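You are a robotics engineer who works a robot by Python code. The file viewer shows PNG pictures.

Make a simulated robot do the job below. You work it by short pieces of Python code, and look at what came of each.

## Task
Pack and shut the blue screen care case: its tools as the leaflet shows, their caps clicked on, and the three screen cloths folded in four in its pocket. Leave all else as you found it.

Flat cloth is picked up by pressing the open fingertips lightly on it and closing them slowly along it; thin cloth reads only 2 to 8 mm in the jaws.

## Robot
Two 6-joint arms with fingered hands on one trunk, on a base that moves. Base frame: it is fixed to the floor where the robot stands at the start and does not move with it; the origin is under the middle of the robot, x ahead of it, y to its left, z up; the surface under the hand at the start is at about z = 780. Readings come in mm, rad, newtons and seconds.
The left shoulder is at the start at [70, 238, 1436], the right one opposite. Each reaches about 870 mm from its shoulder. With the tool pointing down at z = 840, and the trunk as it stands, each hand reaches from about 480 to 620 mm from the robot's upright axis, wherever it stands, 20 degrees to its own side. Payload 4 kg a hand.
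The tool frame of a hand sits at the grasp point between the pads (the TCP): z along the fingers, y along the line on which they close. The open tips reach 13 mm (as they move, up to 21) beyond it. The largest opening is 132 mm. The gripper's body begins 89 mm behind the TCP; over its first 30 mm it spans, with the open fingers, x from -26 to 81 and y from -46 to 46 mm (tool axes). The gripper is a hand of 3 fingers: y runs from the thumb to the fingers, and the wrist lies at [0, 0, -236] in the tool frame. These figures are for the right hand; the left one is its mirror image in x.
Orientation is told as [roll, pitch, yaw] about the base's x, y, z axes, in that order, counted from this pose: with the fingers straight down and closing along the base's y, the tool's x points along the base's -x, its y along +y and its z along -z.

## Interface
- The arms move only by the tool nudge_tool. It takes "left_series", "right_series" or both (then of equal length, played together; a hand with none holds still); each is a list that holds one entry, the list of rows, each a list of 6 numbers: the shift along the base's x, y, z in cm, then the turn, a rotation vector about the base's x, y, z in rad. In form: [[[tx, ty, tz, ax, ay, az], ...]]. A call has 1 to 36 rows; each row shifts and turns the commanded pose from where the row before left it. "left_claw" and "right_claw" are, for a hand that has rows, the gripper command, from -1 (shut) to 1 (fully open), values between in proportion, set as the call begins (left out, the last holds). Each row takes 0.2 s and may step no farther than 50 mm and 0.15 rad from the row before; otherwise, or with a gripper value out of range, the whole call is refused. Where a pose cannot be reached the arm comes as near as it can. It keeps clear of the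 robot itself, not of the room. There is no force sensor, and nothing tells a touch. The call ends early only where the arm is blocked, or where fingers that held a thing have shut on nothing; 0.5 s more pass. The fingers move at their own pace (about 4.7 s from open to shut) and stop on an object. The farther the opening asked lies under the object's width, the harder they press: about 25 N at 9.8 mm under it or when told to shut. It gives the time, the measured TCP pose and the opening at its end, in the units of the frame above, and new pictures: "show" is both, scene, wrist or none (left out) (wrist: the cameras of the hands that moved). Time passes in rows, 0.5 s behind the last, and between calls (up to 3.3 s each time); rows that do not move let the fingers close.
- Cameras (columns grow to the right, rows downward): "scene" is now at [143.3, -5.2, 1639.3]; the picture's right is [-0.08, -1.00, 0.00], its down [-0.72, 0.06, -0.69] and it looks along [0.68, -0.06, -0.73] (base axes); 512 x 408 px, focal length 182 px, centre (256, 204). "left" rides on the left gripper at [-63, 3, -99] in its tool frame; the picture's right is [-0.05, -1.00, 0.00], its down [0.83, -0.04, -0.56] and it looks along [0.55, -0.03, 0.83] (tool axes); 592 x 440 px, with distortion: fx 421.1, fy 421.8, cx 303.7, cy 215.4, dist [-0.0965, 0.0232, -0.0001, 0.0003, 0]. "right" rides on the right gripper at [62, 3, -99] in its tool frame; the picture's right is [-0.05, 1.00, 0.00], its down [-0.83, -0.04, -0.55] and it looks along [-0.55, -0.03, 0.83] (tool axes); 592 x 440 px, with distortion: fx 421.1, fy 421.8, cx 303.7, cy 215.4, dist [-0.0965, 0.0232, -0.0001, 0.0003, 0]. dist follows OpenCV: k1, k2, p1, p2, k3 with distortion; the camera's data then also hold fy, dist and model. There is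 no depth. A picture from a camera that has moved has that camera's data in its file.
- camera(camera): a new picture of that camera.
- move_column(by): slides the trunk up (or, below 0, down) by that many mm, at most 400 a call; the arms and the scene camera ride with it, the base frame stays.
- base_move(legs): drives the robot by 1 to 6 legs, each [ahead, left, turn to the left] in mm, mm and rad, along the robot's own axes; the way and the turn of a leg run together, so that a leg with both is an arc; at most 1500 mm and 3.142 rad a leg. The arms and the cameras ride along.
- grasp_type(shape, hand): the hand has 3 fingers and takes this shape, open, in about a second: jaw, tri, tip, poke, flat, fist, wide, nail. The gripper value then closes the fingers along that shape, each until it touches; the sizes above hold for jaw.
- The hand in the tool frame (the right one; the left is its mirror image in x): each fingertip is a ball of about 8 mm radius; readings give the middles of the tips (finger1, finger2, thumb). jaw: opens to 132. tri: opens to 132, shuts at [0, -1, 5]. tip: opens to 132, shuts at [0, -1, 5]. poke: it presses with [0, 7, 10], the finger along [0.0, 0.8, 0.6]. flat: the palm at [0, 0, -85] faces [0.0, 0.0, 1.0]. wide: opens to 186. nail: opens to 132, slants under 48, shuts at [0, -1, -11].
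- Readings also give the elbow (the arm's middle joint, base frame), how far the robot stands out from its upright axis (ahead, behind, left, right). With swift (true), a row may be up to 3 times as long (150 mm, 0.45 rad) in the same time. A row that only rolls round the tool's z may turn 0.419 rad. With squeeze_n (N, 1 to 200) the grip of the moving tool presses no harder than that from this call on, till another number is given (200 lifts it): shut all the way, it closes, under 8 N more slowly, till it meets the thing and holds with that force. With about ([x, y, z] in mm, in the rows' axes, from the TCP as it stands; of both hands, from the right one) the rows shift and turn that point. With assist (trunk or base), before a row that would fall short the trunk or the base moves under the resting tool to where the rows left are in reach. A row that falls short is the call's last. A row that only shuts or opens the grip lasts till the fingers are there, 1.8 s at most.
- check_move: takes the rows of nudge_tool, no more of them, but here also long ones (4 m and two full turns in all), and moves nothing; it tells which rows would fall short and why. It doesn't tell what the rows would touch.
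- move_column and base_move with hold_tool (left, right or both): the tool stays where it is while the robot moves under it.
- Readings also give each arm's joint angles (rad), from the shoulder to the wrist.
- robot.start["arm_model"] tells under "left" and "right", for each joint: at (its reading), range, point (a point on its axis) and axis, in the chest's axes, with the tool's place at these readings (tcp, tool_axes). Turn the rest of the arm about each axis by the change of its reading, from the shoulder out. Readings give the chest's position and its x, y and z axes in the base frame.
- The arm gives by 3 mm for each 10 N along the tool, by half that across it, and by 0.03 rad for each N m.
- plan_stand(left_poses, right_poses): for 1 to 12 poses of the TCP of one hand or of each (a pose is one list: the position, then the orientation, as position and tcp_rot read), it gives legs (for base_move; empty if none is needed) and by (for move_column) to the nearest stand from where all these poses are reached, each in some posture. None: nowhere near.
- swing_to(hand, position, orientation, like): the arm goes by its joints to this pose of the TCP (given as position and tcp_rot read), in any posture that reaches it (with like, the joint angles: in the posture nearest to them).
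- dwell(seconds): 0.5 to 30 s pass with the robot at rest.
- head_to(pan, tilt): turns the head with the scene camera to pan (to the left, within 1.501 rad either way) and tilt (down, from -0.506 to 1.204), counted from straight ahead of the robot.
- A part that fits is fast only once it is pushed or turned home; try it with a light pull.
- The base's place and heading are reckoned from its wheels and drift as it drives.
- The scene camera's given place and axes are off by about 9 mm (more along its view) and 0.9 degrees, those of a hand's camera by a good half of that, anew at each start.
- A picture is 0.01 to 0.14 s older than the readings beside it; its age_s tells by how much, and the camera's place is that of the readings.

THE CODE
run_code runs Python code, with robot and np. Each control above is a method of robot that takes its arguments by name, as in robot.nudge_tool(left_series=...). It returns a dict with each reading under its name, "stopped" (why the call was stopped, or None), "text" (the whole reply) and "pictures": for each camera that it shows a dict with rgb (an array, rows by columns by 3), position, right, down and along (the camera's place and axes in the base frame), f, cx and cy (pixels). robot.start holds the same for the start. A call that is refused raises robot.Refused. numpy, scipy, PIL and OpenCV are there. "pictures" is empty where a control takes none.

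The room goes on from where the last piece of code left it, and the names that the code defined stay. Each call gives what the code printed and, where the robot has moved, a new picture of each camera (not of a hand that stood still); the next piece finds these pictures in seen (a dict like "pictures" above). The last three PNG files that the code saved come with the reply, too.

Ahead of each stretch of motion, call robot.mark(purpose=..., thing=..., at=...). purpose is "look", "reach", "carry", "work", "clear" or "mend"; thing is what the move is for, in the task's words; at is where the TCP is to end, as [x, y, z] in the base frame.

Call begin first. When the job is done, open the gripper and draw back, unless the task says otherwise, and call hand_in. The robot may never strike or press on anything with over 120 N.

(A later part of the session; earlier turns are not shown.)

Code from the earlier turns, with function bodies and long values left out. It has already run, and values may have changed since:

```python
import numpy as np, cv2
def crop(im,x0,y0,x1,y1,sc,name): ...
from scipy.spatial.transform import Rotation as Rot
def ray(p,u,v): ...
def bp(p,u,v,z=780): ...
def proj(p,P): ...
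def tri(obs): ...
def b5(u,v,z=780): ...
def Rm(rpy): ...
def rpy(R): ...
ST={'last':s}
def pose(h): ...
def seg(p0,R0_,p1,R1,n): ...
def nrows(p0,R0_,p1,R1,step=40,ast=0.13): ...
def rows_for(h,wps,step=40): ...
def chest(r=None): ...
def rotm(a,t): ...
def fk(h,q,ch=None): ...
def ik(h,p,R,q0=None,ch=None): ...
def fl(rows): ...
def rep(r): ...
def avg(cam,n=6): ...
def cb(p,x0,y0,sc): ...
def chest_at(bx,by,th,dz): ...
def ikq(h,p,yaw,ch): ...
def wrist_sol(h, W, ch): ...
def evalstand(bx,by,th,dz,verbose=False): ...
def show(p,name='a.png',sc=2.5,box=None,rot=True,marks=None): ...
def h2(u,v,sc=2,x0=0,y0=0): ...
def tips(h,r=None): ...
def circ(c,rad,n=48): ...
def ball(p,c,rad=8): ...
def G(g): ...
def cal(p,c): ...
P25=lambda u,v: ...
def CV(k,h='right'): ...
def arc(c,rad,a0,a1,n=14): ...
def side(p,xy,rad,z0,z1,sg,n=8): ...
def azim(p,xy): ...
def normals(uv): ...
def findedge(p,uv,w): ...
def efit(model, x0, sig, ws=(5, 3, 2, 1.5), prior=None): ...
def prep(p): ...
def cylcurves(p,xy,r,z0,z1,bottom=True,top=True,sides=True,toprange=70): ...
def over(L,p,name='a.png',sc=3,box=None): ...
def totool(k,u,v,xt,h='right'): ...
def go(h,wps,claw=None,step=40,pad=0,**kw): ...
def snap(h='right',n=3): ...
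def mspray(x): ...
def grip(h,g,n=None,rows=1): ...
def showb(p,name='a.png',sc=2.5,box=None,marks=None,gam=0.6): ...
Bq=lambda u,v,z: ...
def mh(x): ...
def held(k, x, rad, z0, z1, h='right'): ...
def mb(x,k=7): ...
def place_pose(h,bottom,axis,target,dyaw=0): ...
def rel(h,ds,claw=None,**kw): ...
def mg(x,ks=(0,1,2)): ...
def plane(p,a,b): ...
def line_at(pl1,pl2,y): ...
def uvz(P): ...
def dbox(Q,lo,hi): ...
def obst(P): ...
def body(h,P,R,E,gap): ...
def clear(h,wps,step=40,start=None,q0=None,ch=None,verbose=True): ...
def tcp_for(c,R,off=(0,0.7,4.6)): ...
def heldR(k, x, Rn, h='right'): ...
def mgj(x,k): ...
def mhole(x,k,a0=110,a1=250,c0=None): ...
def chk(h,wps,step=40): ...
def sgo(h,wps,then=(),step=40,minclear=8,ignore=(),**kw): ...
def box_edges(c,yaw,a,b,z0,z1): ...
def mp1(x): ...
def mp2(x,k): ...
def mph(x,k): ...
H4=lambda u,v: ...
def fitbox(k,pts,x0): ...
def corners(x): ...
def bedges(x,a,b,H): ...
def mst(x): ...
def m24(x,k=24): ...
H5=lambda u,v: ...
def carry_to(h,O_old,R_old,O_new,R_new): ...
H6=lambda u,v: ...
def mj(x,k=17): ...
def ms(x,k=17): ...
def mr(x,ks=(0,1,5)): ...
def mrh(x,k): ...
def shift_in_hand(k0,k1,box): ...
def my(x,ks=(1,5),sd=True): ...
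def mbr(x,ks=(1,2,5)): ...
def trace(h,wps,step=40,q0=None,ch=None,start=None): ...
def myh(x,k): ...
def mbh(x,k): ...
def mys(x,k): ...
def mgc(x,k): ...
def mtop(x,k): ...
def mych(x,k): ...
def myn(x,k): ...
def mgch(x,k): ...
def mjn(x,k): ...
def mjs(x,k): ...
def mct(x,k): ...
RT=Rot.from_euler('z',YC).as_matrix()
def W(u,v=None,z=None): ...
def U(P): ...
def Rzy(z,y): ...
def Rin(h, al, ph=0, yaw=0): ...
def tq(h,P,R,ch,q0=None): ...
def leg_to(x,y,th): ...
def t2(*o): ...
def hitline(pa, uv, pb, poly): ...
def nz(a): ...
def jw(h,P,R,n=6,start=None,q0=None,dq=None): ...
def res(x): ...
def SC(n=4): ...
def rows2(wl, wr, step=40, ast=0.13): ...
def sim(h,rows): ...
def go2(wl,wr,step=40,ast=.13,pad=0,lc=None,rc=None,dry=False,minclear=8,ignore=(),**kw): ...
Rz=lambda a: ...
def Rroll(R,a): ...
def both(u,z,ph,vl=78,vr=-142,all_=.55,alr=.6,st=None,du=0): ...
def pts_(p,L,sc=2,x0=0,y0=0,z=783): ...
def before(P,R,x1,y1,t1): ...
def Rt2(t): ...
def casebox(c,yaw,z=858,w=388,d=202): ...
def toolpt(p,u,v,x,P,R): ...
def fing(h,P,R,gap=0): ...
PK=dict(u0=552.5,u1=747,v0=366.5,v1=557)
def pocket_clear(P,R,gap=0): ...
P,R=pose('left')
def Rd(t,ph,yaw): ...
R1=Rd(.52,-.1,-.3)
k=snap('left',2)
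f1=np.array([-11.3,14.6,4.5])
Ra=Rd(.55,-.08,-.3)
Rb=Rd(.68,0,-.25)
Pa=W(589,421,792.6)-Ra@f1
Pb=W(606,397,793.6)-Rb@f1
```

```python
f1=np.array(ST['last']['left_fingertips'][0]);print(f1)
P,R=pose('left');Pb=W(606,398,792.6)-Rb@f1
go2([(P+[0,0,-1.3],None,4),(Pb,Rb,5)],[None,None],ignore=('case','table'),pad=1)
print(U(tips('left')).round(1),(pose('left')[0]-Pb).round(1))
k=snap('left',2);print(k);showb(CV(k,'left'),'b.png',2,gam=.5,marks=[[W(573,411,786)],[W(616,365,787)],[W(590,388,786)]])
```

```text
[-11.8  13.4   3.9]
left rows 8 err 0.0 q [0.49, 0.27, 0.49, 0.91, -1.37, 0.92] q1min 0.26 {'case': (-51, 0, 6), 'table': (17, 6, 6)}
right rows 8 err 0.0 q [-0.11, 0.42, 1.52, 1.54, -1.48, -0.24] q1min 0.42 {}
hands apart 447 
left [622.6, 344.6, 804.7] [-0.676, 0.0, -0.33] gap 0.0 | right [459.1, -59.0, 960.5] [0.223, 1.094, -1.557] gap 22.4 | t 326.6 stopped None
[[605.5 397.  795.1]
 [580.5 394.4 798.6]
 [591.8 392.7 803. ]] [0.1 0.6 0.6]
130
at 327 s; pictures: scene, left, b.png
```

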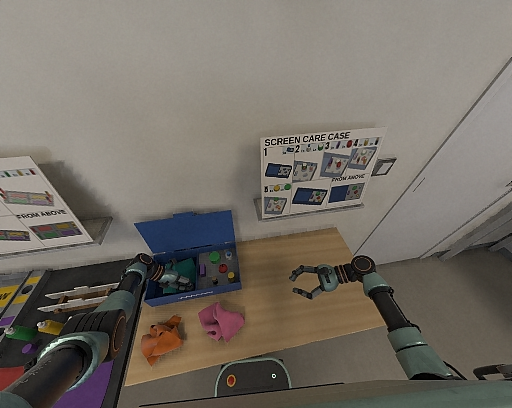

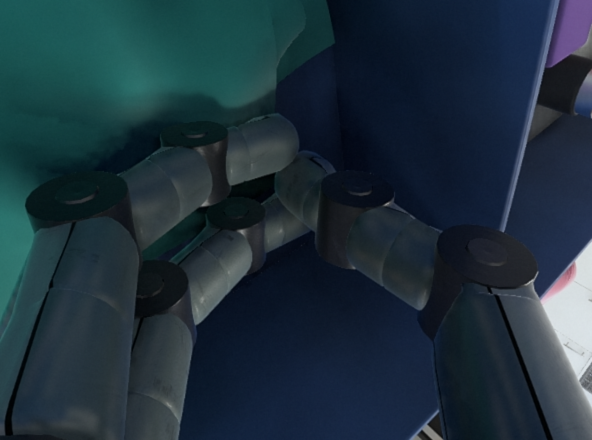

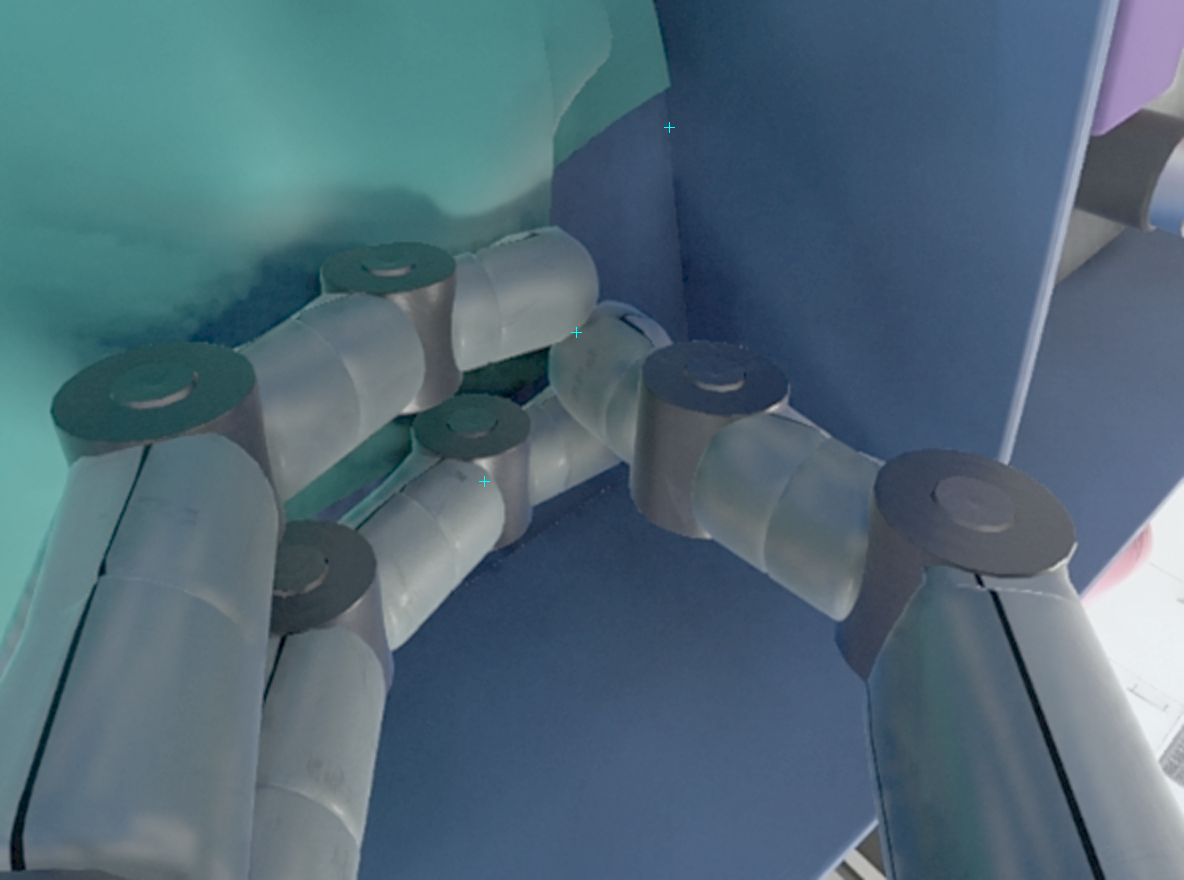

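```python
P,R=pose('left')
robot.mark(purpose='clear',thing='teal screen cloth',at=[float(a) for a in W(625,430,915)])
go2([(P+W(1,4,15),None,10),(W(625,430,915),Rt2(.1),35)],[None,None],ignore=('case','table'),pad=1,lc=G(26))
k=snap('left',3);print(k);showb(CV(k,'left'),'b.png',2,gam=.5)
S=SC(6);showb(S,'a.png',8,(135,245,265,350),gam=.6)
```

```text
left rows 8 err 0.0 q [0.24, 0.2, 1.46, 0.3, -1.69, 1.68] q1min 0.2 {'case': (-50, 0, 6), 'table': (26, 0, 6)}
right rows 8 err 0.0 q [-0.11, 0.42, 1.52, 1.53, -1.49, -0.24] q1min 0.42 {}
hands apart 437 
left [657.8, 377.5, 914.5] [-0.101, 0.005, -0.078] gap 25.0 | right [459.5, -59.0, 960.3] [0.222, 1.094, -1.559] gap 22.4 | t 328.6 stopped None
131
at 329 s; pictures: scene, left, b.png, a.png
```

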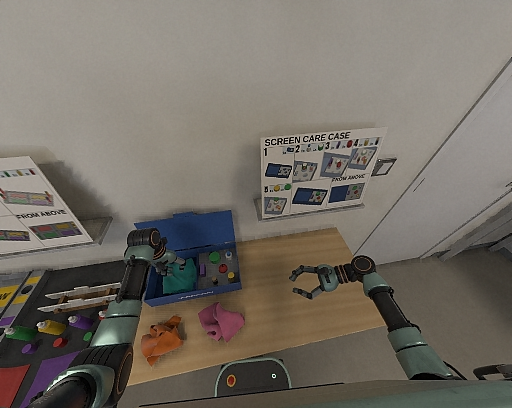

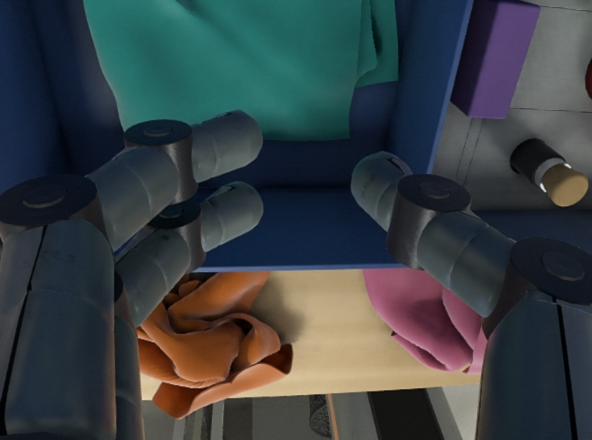

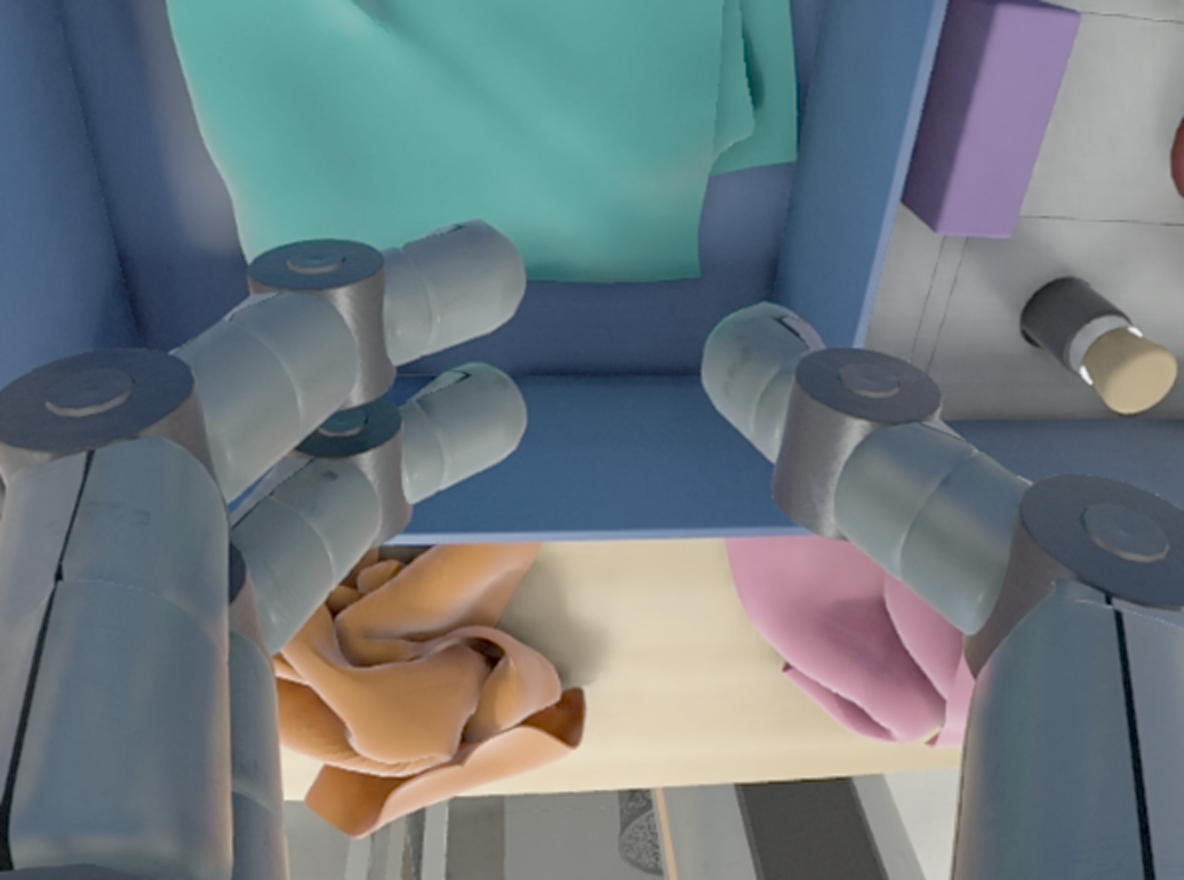

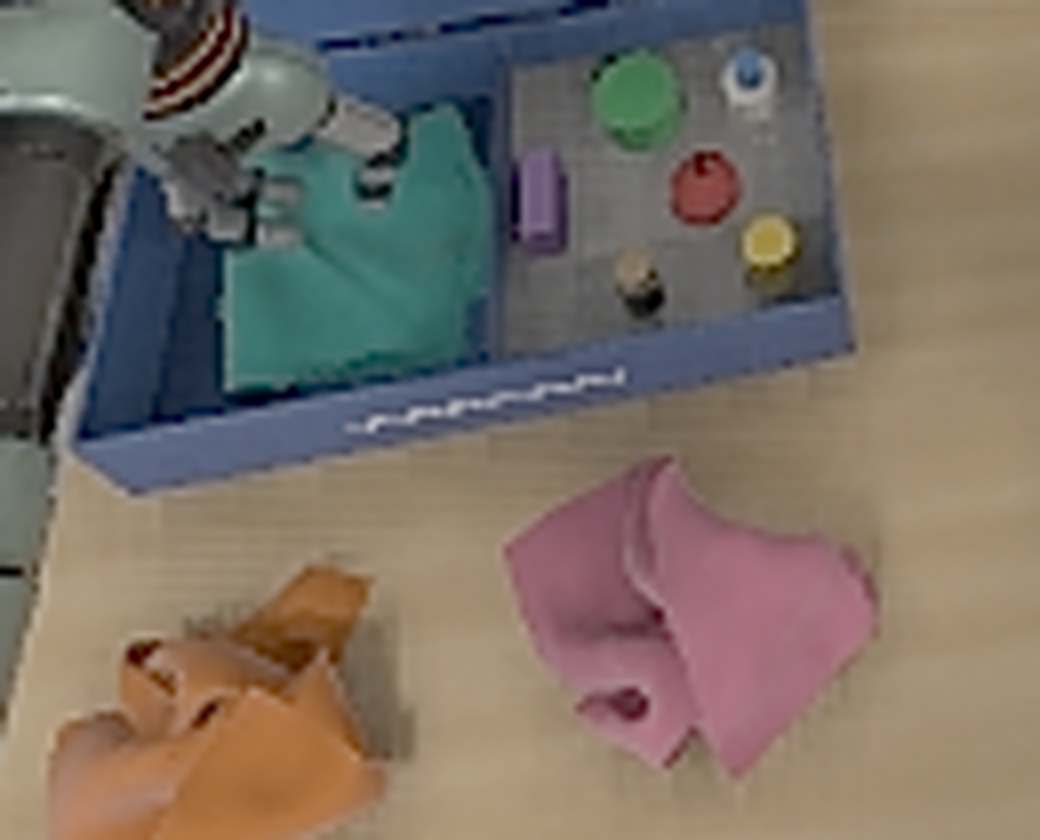

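```python
pts_(CV(131,'left'),dict(top=(699,277),low=(797,161),second=(752,133),second2=(712,172),f1=(168,2),f2=(245,258)),z=787)
print('N',t2((124,303,97),(S,*( (np.array(h2(737,778,8,135,245))+.5)*2-.5))),t2((83,850,337),(97,474,260)))
print('F',t2((123,90,264),(S,*( (np.array(h2(505,550,8,135,245))+.5)*2-.5))),t2((83,667,93),(123,90,264)), t2((83,667,93),(124,606,42)))
print('G',t2((83,722,249),(131,782,669)))
showb(CV(83,'left'),'a.png',6,(325,15,510,180),gam=.7)
showb(CV(124),'b.png',6,(140,0,320,125),gam=.7)
```

```text
top [586. 388.]; low [622. 363.]; second [629. 378.]; second2 [618. 388.]; f1 [659. 526.]; f2 [592. 519.]; 
N (array([361.6, 253.1, 801. ]), [2.6, 2.6]) (array([359.2, 250.4, 799.2]), [1.2, 1.2])
F (array([486.2, 366.4, 780. ]), [0.1, 0.1]) (array([483. , 364.2, 773.2]), [2.1, 2.1]) (array([497.7, 355.4, 754.6]), [19.6, 19.6])
G (array([403.1, 327.9, 784.1]), [1.4, 1.4])
at 329 s; pictures: a.png, b.png
```

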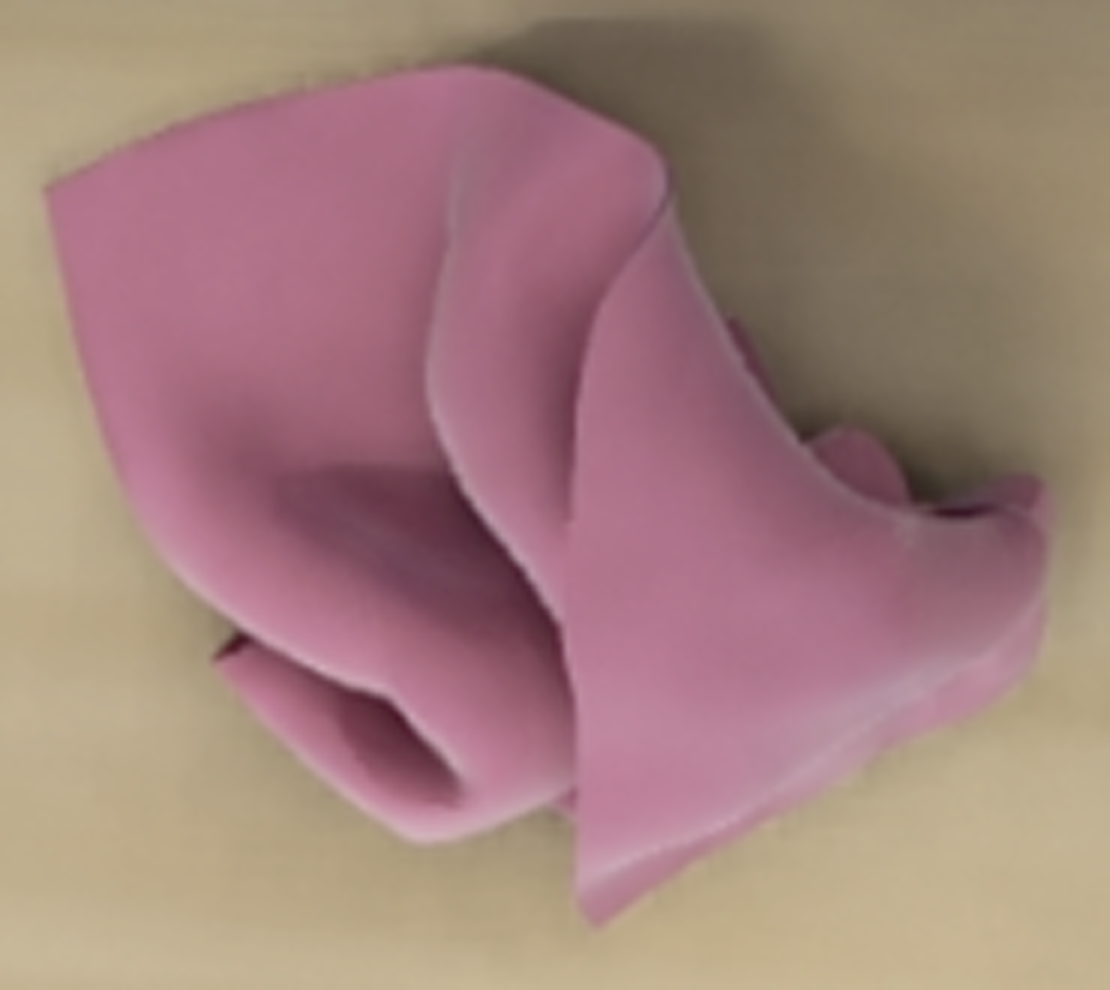

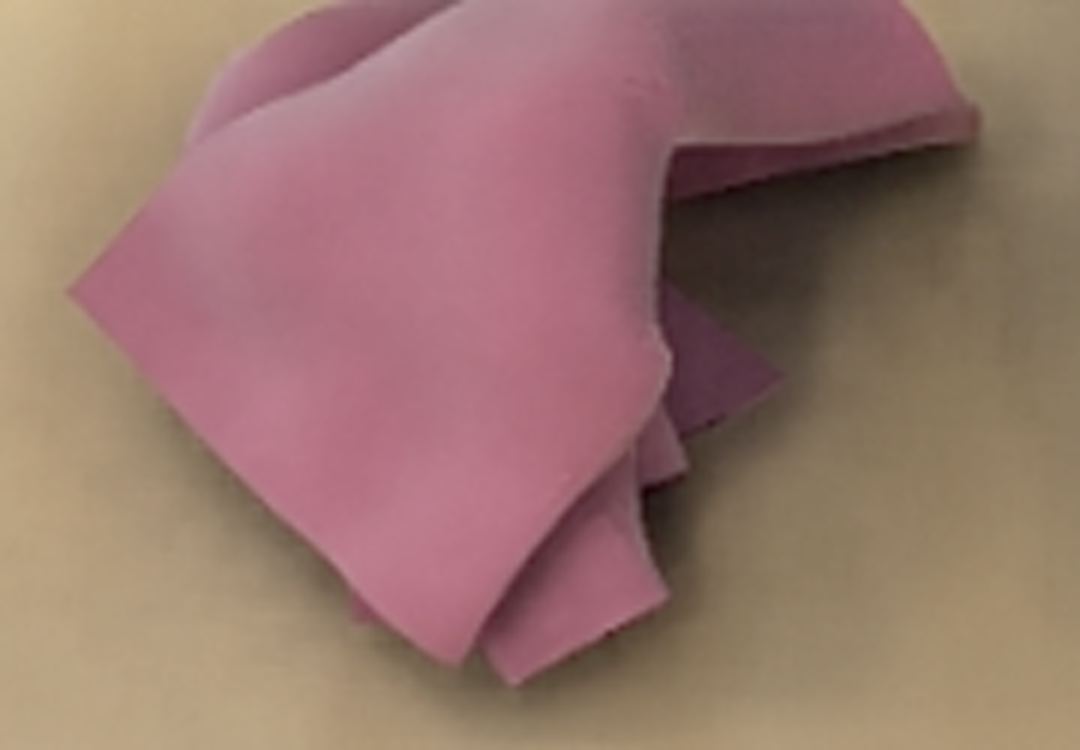

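```python
def to2(u,v,sc,x0,y0): return tuple((np.array(h2(u,v,sc,x0,y0))+.5)*2-.5)
a=CV(124);l83=CV(83,'left')
e2L=[to2(*q,6,325,15) for q in[(597,930),(577,900),(577,700),(565,580),(580,400),(600,300),(665,210)]]
e1L=[to2(*q,6,325,15) for q in[(597,930),(760,810),(880,748),(1000,690),(1040,650),(1048,540)]]
for q in[(67,291),(110,243),(150,197),(195,148),(330,75)]: print('e2',hitline(a,to2(*q,6,140,0),l83,e2L))
for q in[(130,352),(230,460),(330,560),(455,667)]: print('e1',hitline(a,to2(*q,6,140,0),l83,e1L))
print(t2((124,303,97),(83,848,339)),t2((124,303,97),(97,474,260)),t2((97,474,260),(83,848,339)))
```

```text
e2 (array([359. , 251.7, 801.2]), np.float64(1.5))
e2 (array([366.4, 256.4, 805.9]), np.float64(0.3))
e2 (array([373.3, 260.3, 810.7]), np.float64(0.0))
e2 (array([381.2, 263.1, 816.7]), np.float64(0.3))
e2 (array([402.6, 268.9, 823.8]), np.float64(0.4))
e1 (array([368.4, 240.6, 797.9]), np.float64(0.2))
e1 (array([383. , 221.2, 792.5]), np.float64(0.3))
e1 (array([397.9, 198.7, 792.3]), np.float64(0.2))
e1 (array([415.4, 176.9, 791. ]), np.float64(0.1))
(array([359.7, 251.8, 800.7]), [0.3, 0.3]) (array([356. , 263.5, 792. ]), [0.5, 0.5]) (array([358.5, 251.2, 799. ]), [0.6, 0.6])
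at 329 s; pictures: none, as the robot has not moved
```

```python
Rg=Rzy([.66,-.33,-.67],[.4,-.6,.69]);zg=Rg[:,2]
Plook=W(345,290,885)
B1=W(50,-50,0)
Pn,Rn=before(Plook,Rg,B1[0],B1[1],-.089);print(U(Pn))
P,R=pose('left')
wl=[(W(560,450,925),None)]+jw('left',Pn,Rn,3,start=(W(560,450,925),R))
print([U(w[0]).round() for w in wl])
robot.mark(purpose='reach',thing='pink screen cloth',at=[float(a) for a in W(388,238,808)])
go2(wl,[None]*len(wl),lc=G(30),ast=.145,step=45)
r=robot.base_move(legs=[leg_to(B1[0],B1[1],-.089)]);rep(r);print(r['robot x, y, heading'],U(pose('left')[0]))
k=snap('left',2);print(k);showb(CV(k,'left'),'b.png',2,gam=.7,marks=[[W(360,252,801)]])
S=SC(4);showb(S,'a.png',8,(135,245,265,350),gam=.6,marks=[[W(360,252,801)]])
```

```text
[430.8 506.2 885. ]
[array([560., 450., 925.]), array([513., 416., 883.]), array([472., 426., 886.]), array([431., 506., 885.])]
left rows 23 err 0.0 q [-0.88, 0.74, 1.82, 1.81, -0.19, -1.74] q1min 0.25 {}
right rows 23 err 0.0 q [-0.11, 0.42, 1.52, 1.54, -1.48, -0.24] q1min 0.42 {}
hands apart 440 
left [469.7, 469.5, 884.8] [0.796, 0.265, -2.478] gap 28.8 | right [458.8, -58.6, 960.6] [0.222, 1.094, -1.557] gap 22.4 | t 333.7 stopped None
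left [366.5, 262.0, 885.8] [0.796, 0.267, -2.375] gap 28.8 | right [410.2, -264.8, 960.3] [0.223, 1.096, -1.454] gap 22.4 | t 336.1 stopped None
[49.8, -50.9, -0.09] [344.1 290.8 885.8]
132
at 336 s; pictures: scene, right, left, b.png, a.png
```

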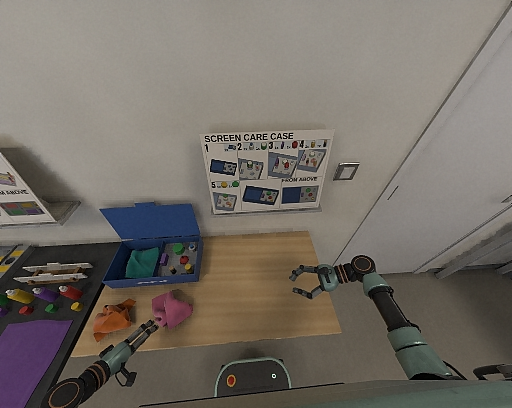

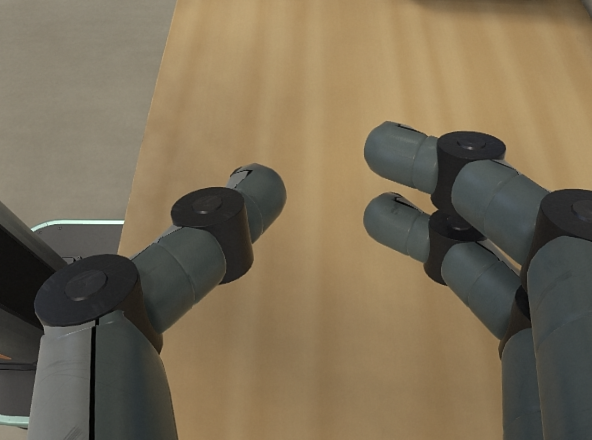

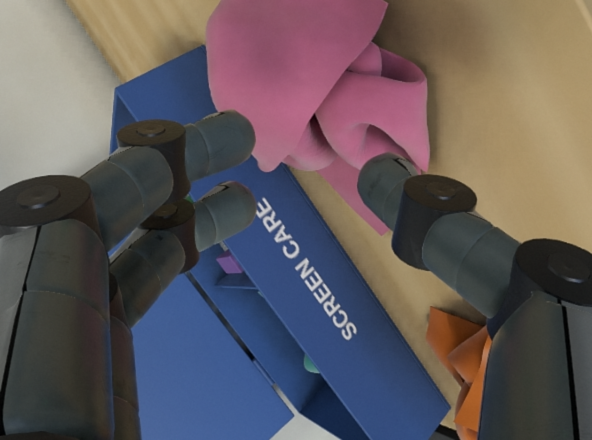

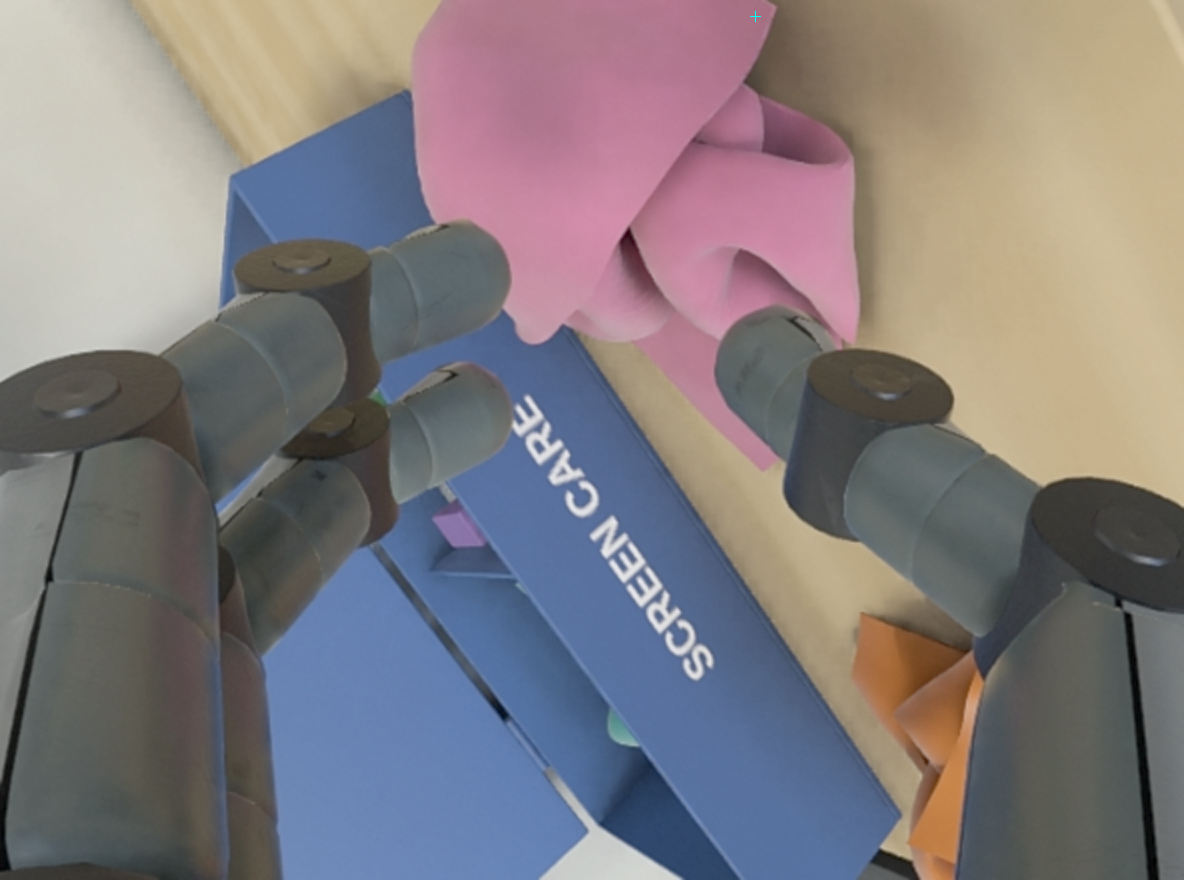

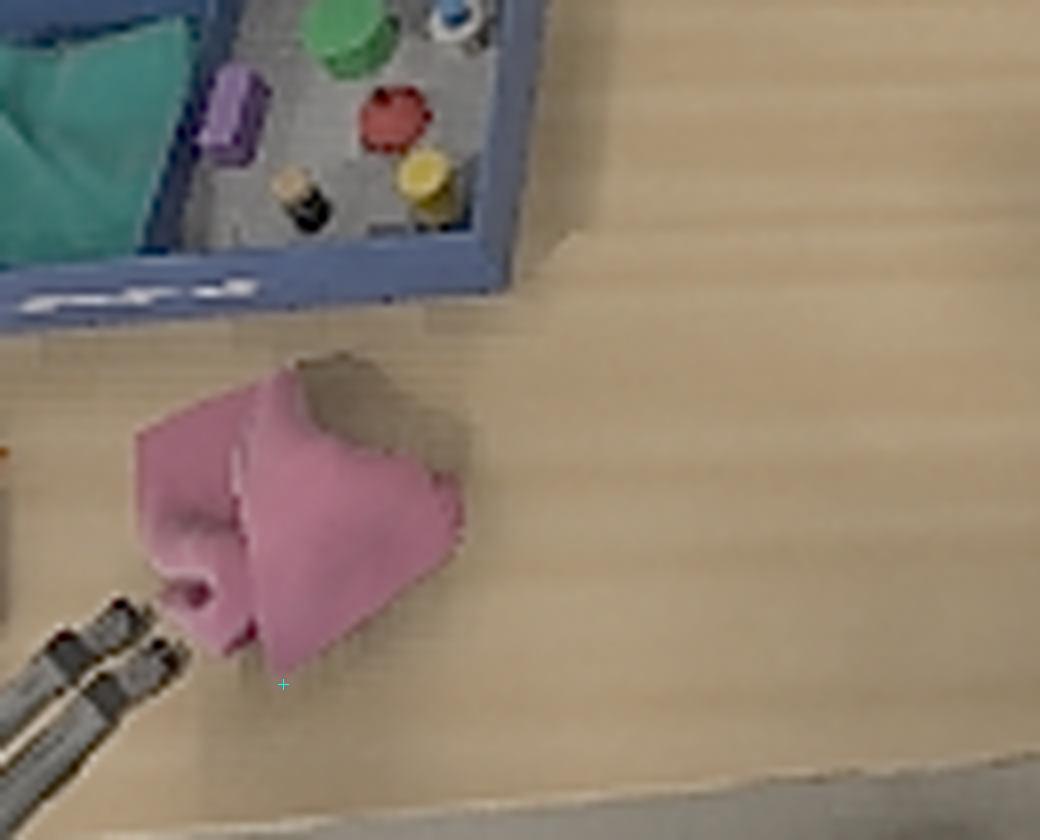

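```python
th=np.array(ST['last']['left_fingertips'][2]);print(th)
Pp=W(338,256,794)-Rg@th
go2([(Pp+W(-3,4,25),Rg,35),(Pp,Rg,15)],[None,None],minclear=-3,pad=1)
print(U(tips('left')).round(1))
k=snap('left',2);print(k);showb(CV(k,'left'),'b.png',2,gam=.6,marks=[[W(360,252,801)],[W(382,251,792)]])
```

```text
[ -0.1 -23.2   3.8]
left rows 5 err 0.0 q [-0.69, 0.4, 1.58, 1.64, -0.35, -1.9] q1min 0.4 {'table': (17, 3, 8)}
right rows 5 err 0.0 q [-0.11, 0.42, 1.52, 1.54, -1.49, -0.24] q1min 0.42 {}
hands apart 481 
left [364.1, 216.1, 811.8] [0.799, 0.267, -2.368] gap 28.8 | right [410.5, -263.9, 960.4] [0.222, 1.094, -1.454] gap 22.4 | t 337.9 stopped None
[[350.7 220.  821.4]
 [366.4 237.3 827.4]
 [338.5 257.4 793.2]]
133
at 338 s; pictures: scene, left, b.png
```

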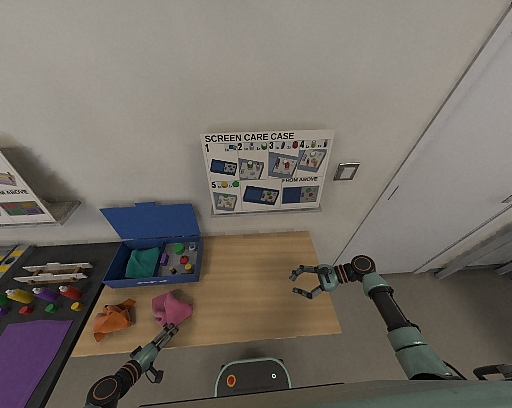

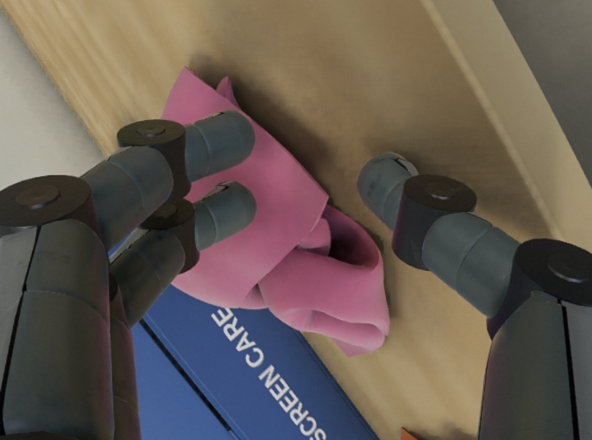

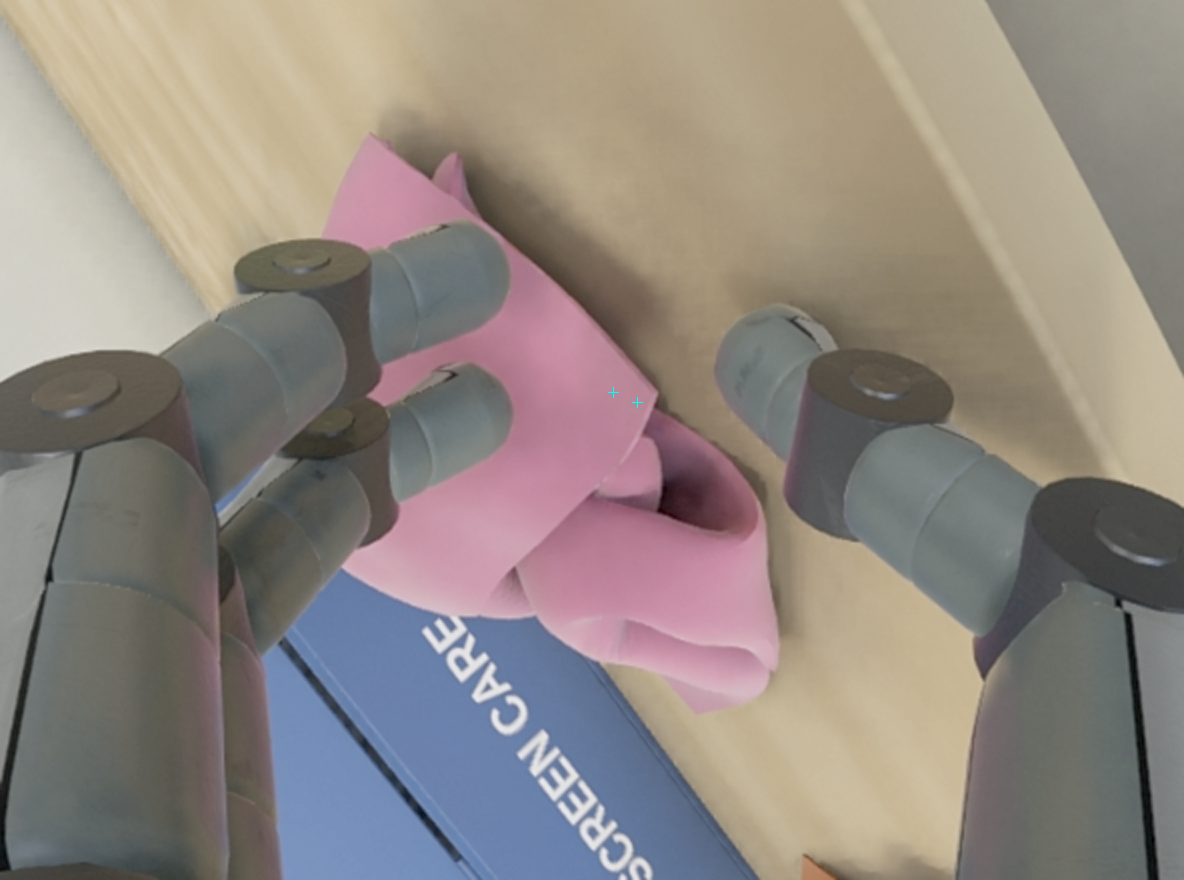

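```python
print('N',t2((132,776,8),(133,658,394)))
print('roll',t2((132,762,150),(133,660,510)),t2((132,694,141),(133,595,493)),t2((132,848,160),(133,752,530)))
print(hitline(CV(133,'left'),(652,440),CV(132,'left'),[(742,82),(758,95),(764,120),(762,150)]))
pts_(CV(133,'left'),dict(base=(660,410),b2=(720,450)),z=782)
```

```text
N (array([357.1, 253. , 798.2]), [0.3, 0.3])
roll (array([381. , 274.5, 798.7]), [0.0, 0.0]) (array([390.5, 264.7, 804.6]), [1.3, 1.3]) (array([369.6, 286.7, 790.4]), [0.7, 0.7])
(array([379.6, 262.8, 792.2]), np.float64(0.1))
base [388. 261.]; b2 [378. 273.];
at 338 s; pictures: none, as the robot has not moved
```

```python
go2([(W(352,249,790.8)-Rg@th,Rg,12),(W(381,249,791)-Rg@th,Rg,10)],[None,None],minclear=-3,pad=1)
print(U(tips('left')).round(1))
k=snap('left',2);print(k);showb(CV(k,'left'),'b.png',4,(190,70,450,300),gam=.6,marks=[[W(357,253,798)]])
```

```text
left rows 6 err 0.0 q [-0.57, 0.37, 1.54, 1.43, -0.39, -1.72] q1min 0.37 {'table': (14, 1, 8)}
right rows 6 err 0.0 q [-0.11, 0.42, 1.52, 1.53, -1.49, -0.24] q1min 0.42 {}
hands apart 472 
left [405.8, 203.8, 809.9] [0.799, 0.267, -2.368] gap 28.8 | right [410.9, -263.9, 960.3] [0.222, 1.094, -1.454] gap 22.4 | t 339.3 stopped None
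[[393.3 211.1 819.5]
 [409.  228.4 825.5]
 [381.1 248.6 791.3]]
134
at 339 s; pictures: scene, left, b.png
```

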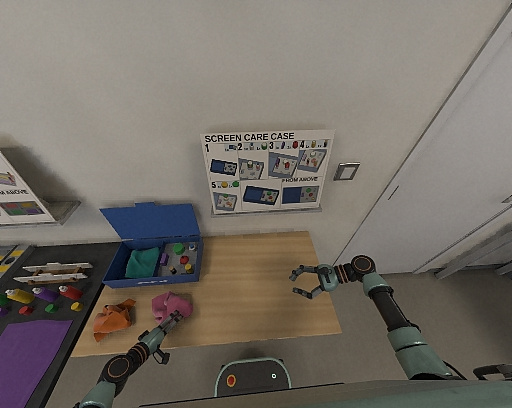

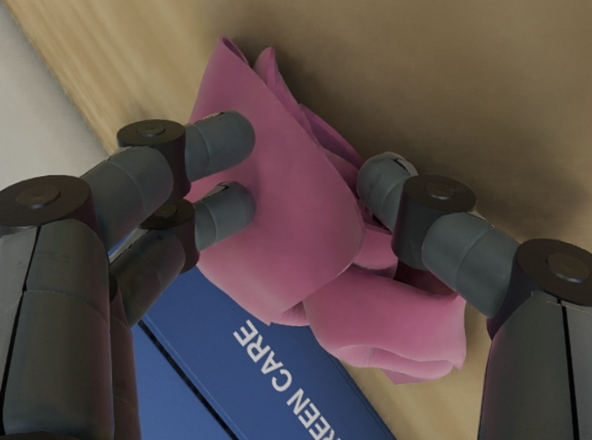

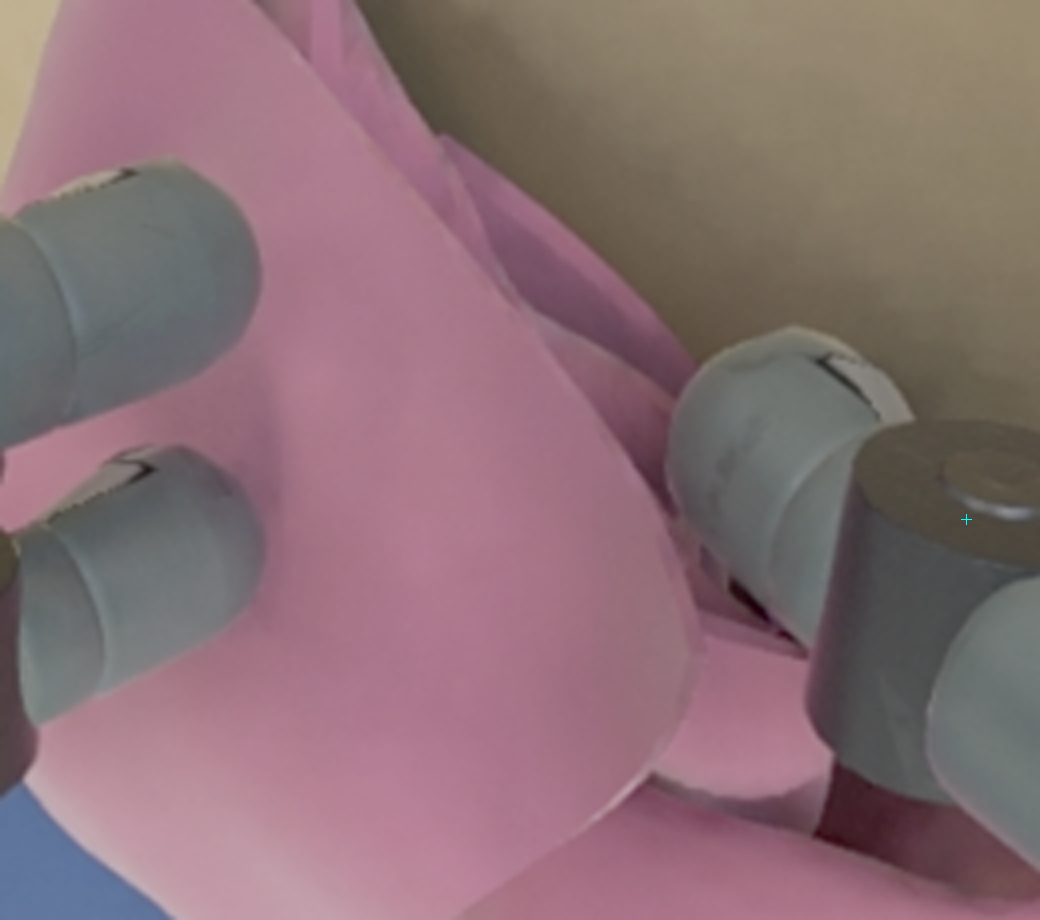

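```python
k=snap('left',6);print(k);p=dict(CV(k,'left'));im=p['rgb'].astype(float);p['rgb']=np.clip((im-im[150:290,300:400].mean((0,1)))*2.5+128,0,255).astype(np.uint8)
show(p,'b.png',7,(290,130,430,290))
S=SC(6);showb(S,'a.png',14,(140,280,205,340),gam=.6)
```

```text
135
at 339 s; pictures: b.png, a.png
```

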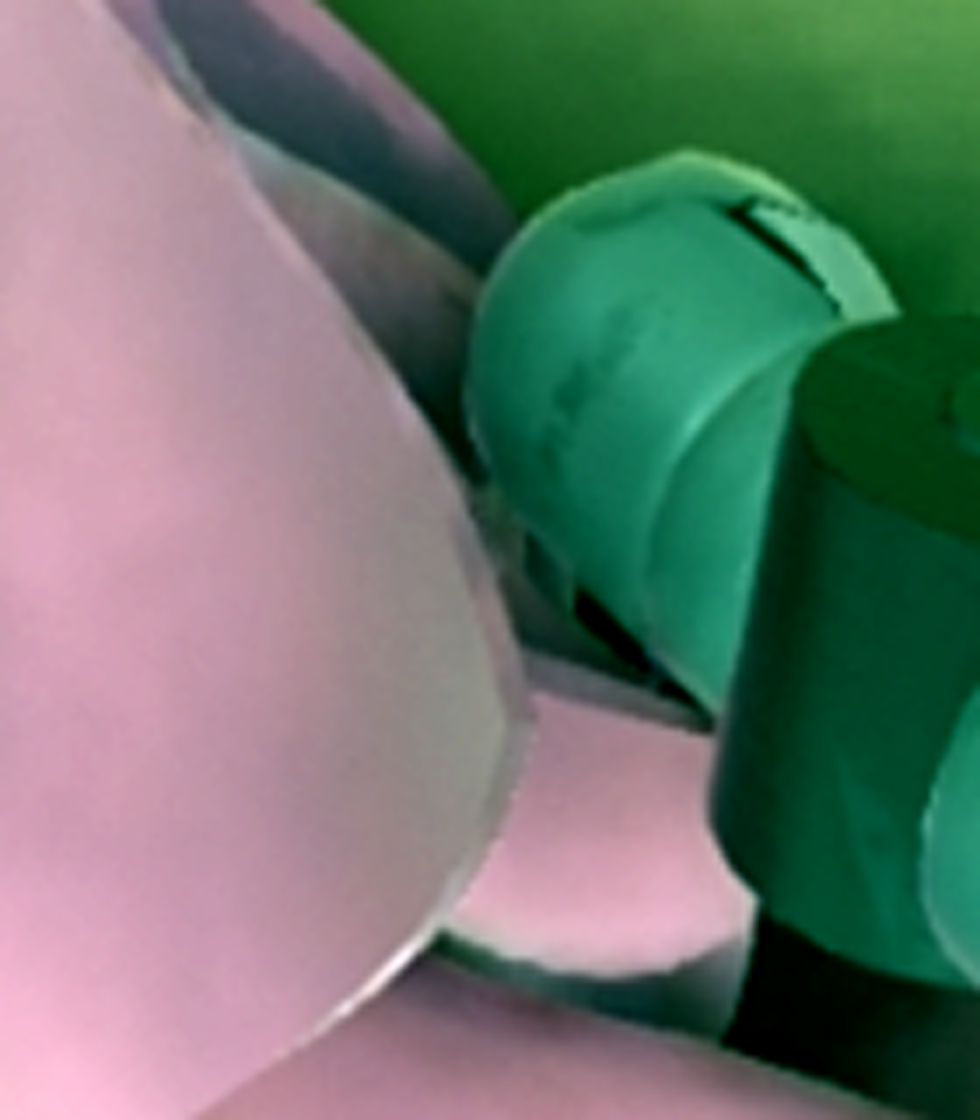

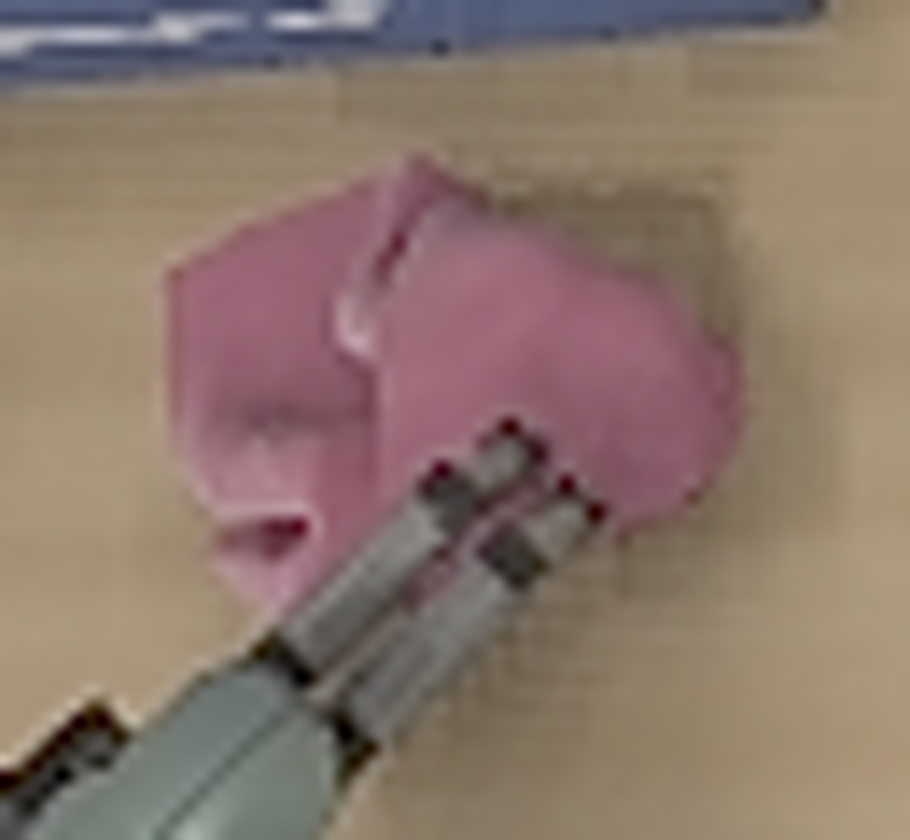

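```python
P,R=pose('left')
o,d=ray(CV(135,'left'),364,231);o=(o-P)@R;d=d@R
for x in(0,5,10,15,20,25): q=o+d*(x-o[0])/d[0];print(q.round(),U(P+R@q).round())
robot.mark(purpose='work',thing='pink screen cloth')
rel('left',[list(R@[2,-2,1])]*3+[[0,0,0]]*5,claw=-1,squeeze_n=25)
print(ST['last']['left_fingertips'])
k=snap('left',2);print(k);showb(CV(k,'left'),'b.png',4,(190,70,450,300),gam=.6)
```

```text
[  0. -16. -18.] [370. 251. 811.]
[  5. -17. -11.] [377. 254. 806.]
[ 10. -19.  -4.] [384. 256. 802.]
[ 15. -20.   3.] [391. 258. 798.]
[ 20. -22.  10.] [399. 260. 793.]
[ 25. -23.  17.] [406. 263. 789.]
left [409.2, 211.3, 805.4] [0.799, 0.269, -2.368] gap 0.0 | right [410.7, -263.9, 960.4] [0.222, 1.094, -1.454] gap 22.4 | t 341.4 stopped None
[[-12.3, 1.0, 3.8], [11.2, 6.6, 6.6], [0.2, -5.2, 4.8]]
136
at 342 s; pictures: scene, left, b.png
```

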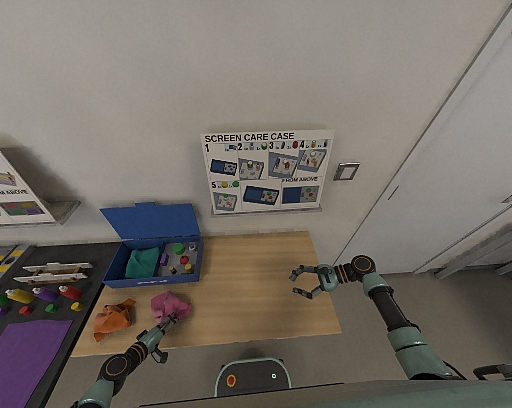

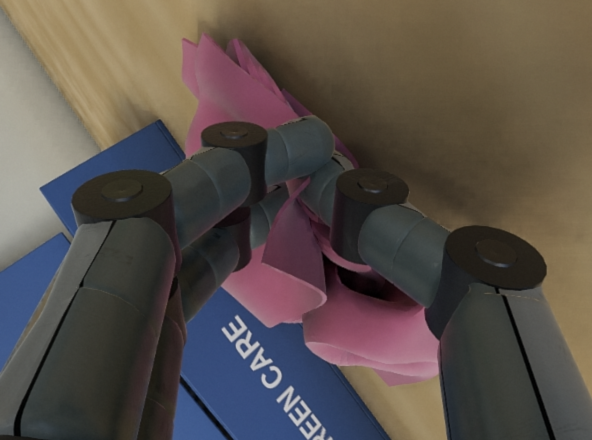

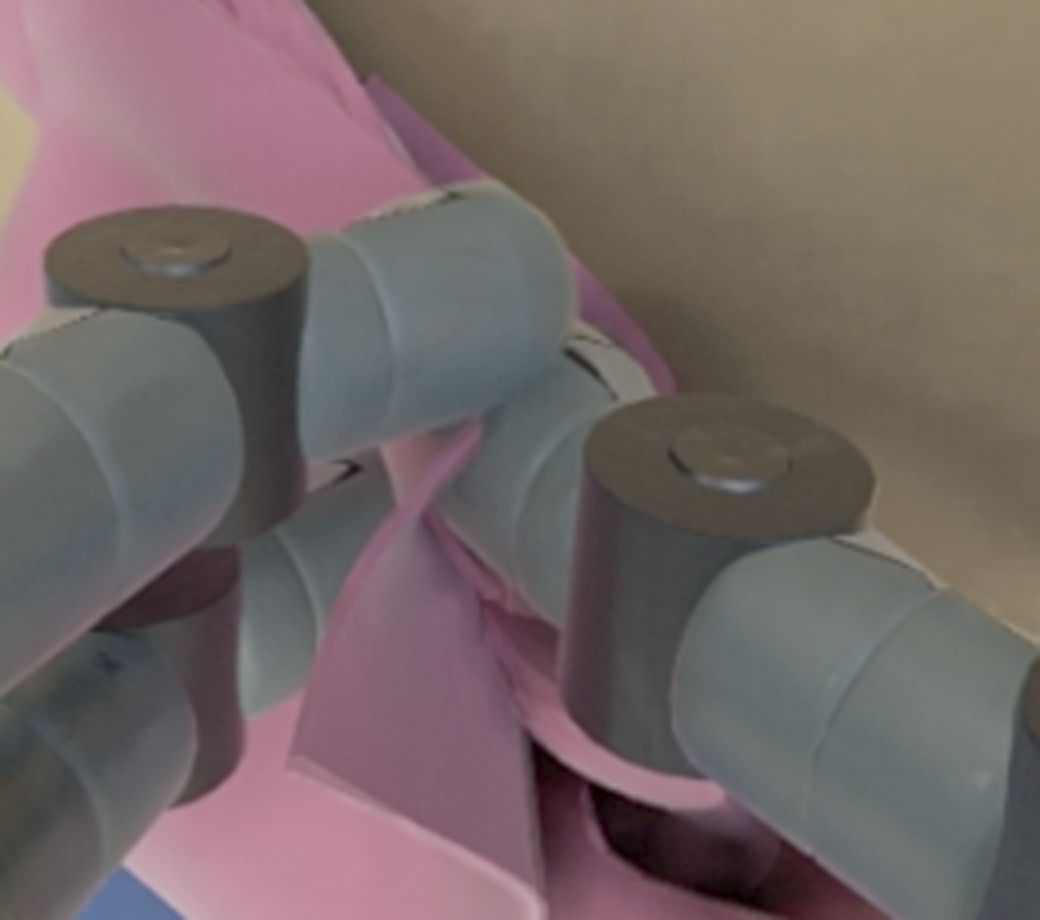

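```python
P,R=pose('left');Pu=U(P)
wl=[(W(Pu+[0,-3,45]),None,18),(W(440,130,1030),Rin('left',.8,.55),32),(W(490,30,1190),Rin('left',.85,.3),28)]
wr=[None,None,(W(465,-190,1020),Rin('right',1.45,0,-.1))]
robot.mark(purpose='work',thing='pink screen cloth',at=[float(a) for a in wl[-1][0]])
go2(wl,wr,pad=3,rc=G(32),minclear=0)
print(ST['last']['left_fingertips'])
k=snap('right',1);k2=snap('left',1);print(k,k2)
showb(CV(k),'a.png',2,gam=.7);showb(CV(k2,'left'),'c.png',2,gam=.7)
S=SC(2);showb(S,'b.png',10,(180,215,290,315),gam=.7)
```

```text
left rows 21 err 0.0 q [0.18, 0.16, 2.21, 1.06, -1.82, 0.47] q1min 0.16 {'table': (25, 0, 8)}
right rows 21 err 0.0 q [-0.02, 0.33, 1.4, 1.8, -1.52, -0.17] q1min 0.33 {}
hands apart 327 
left [492.2, -10.7, 1190.6] [0.436, -0.796, -1.976] gap 0.0 | right [448.3, -227.3, 1019.7] [-0.016, 1.449, -1.768] gap 31.4 | t 346.9 stopped None
[[-11.6, -4.0, 1.0], [12.2, 8.4, 7.4], [0.2, -5.2, 4.8]]
137 138
at 348 s; pictures: scene, right, left, a.png, c.png, b.png
```

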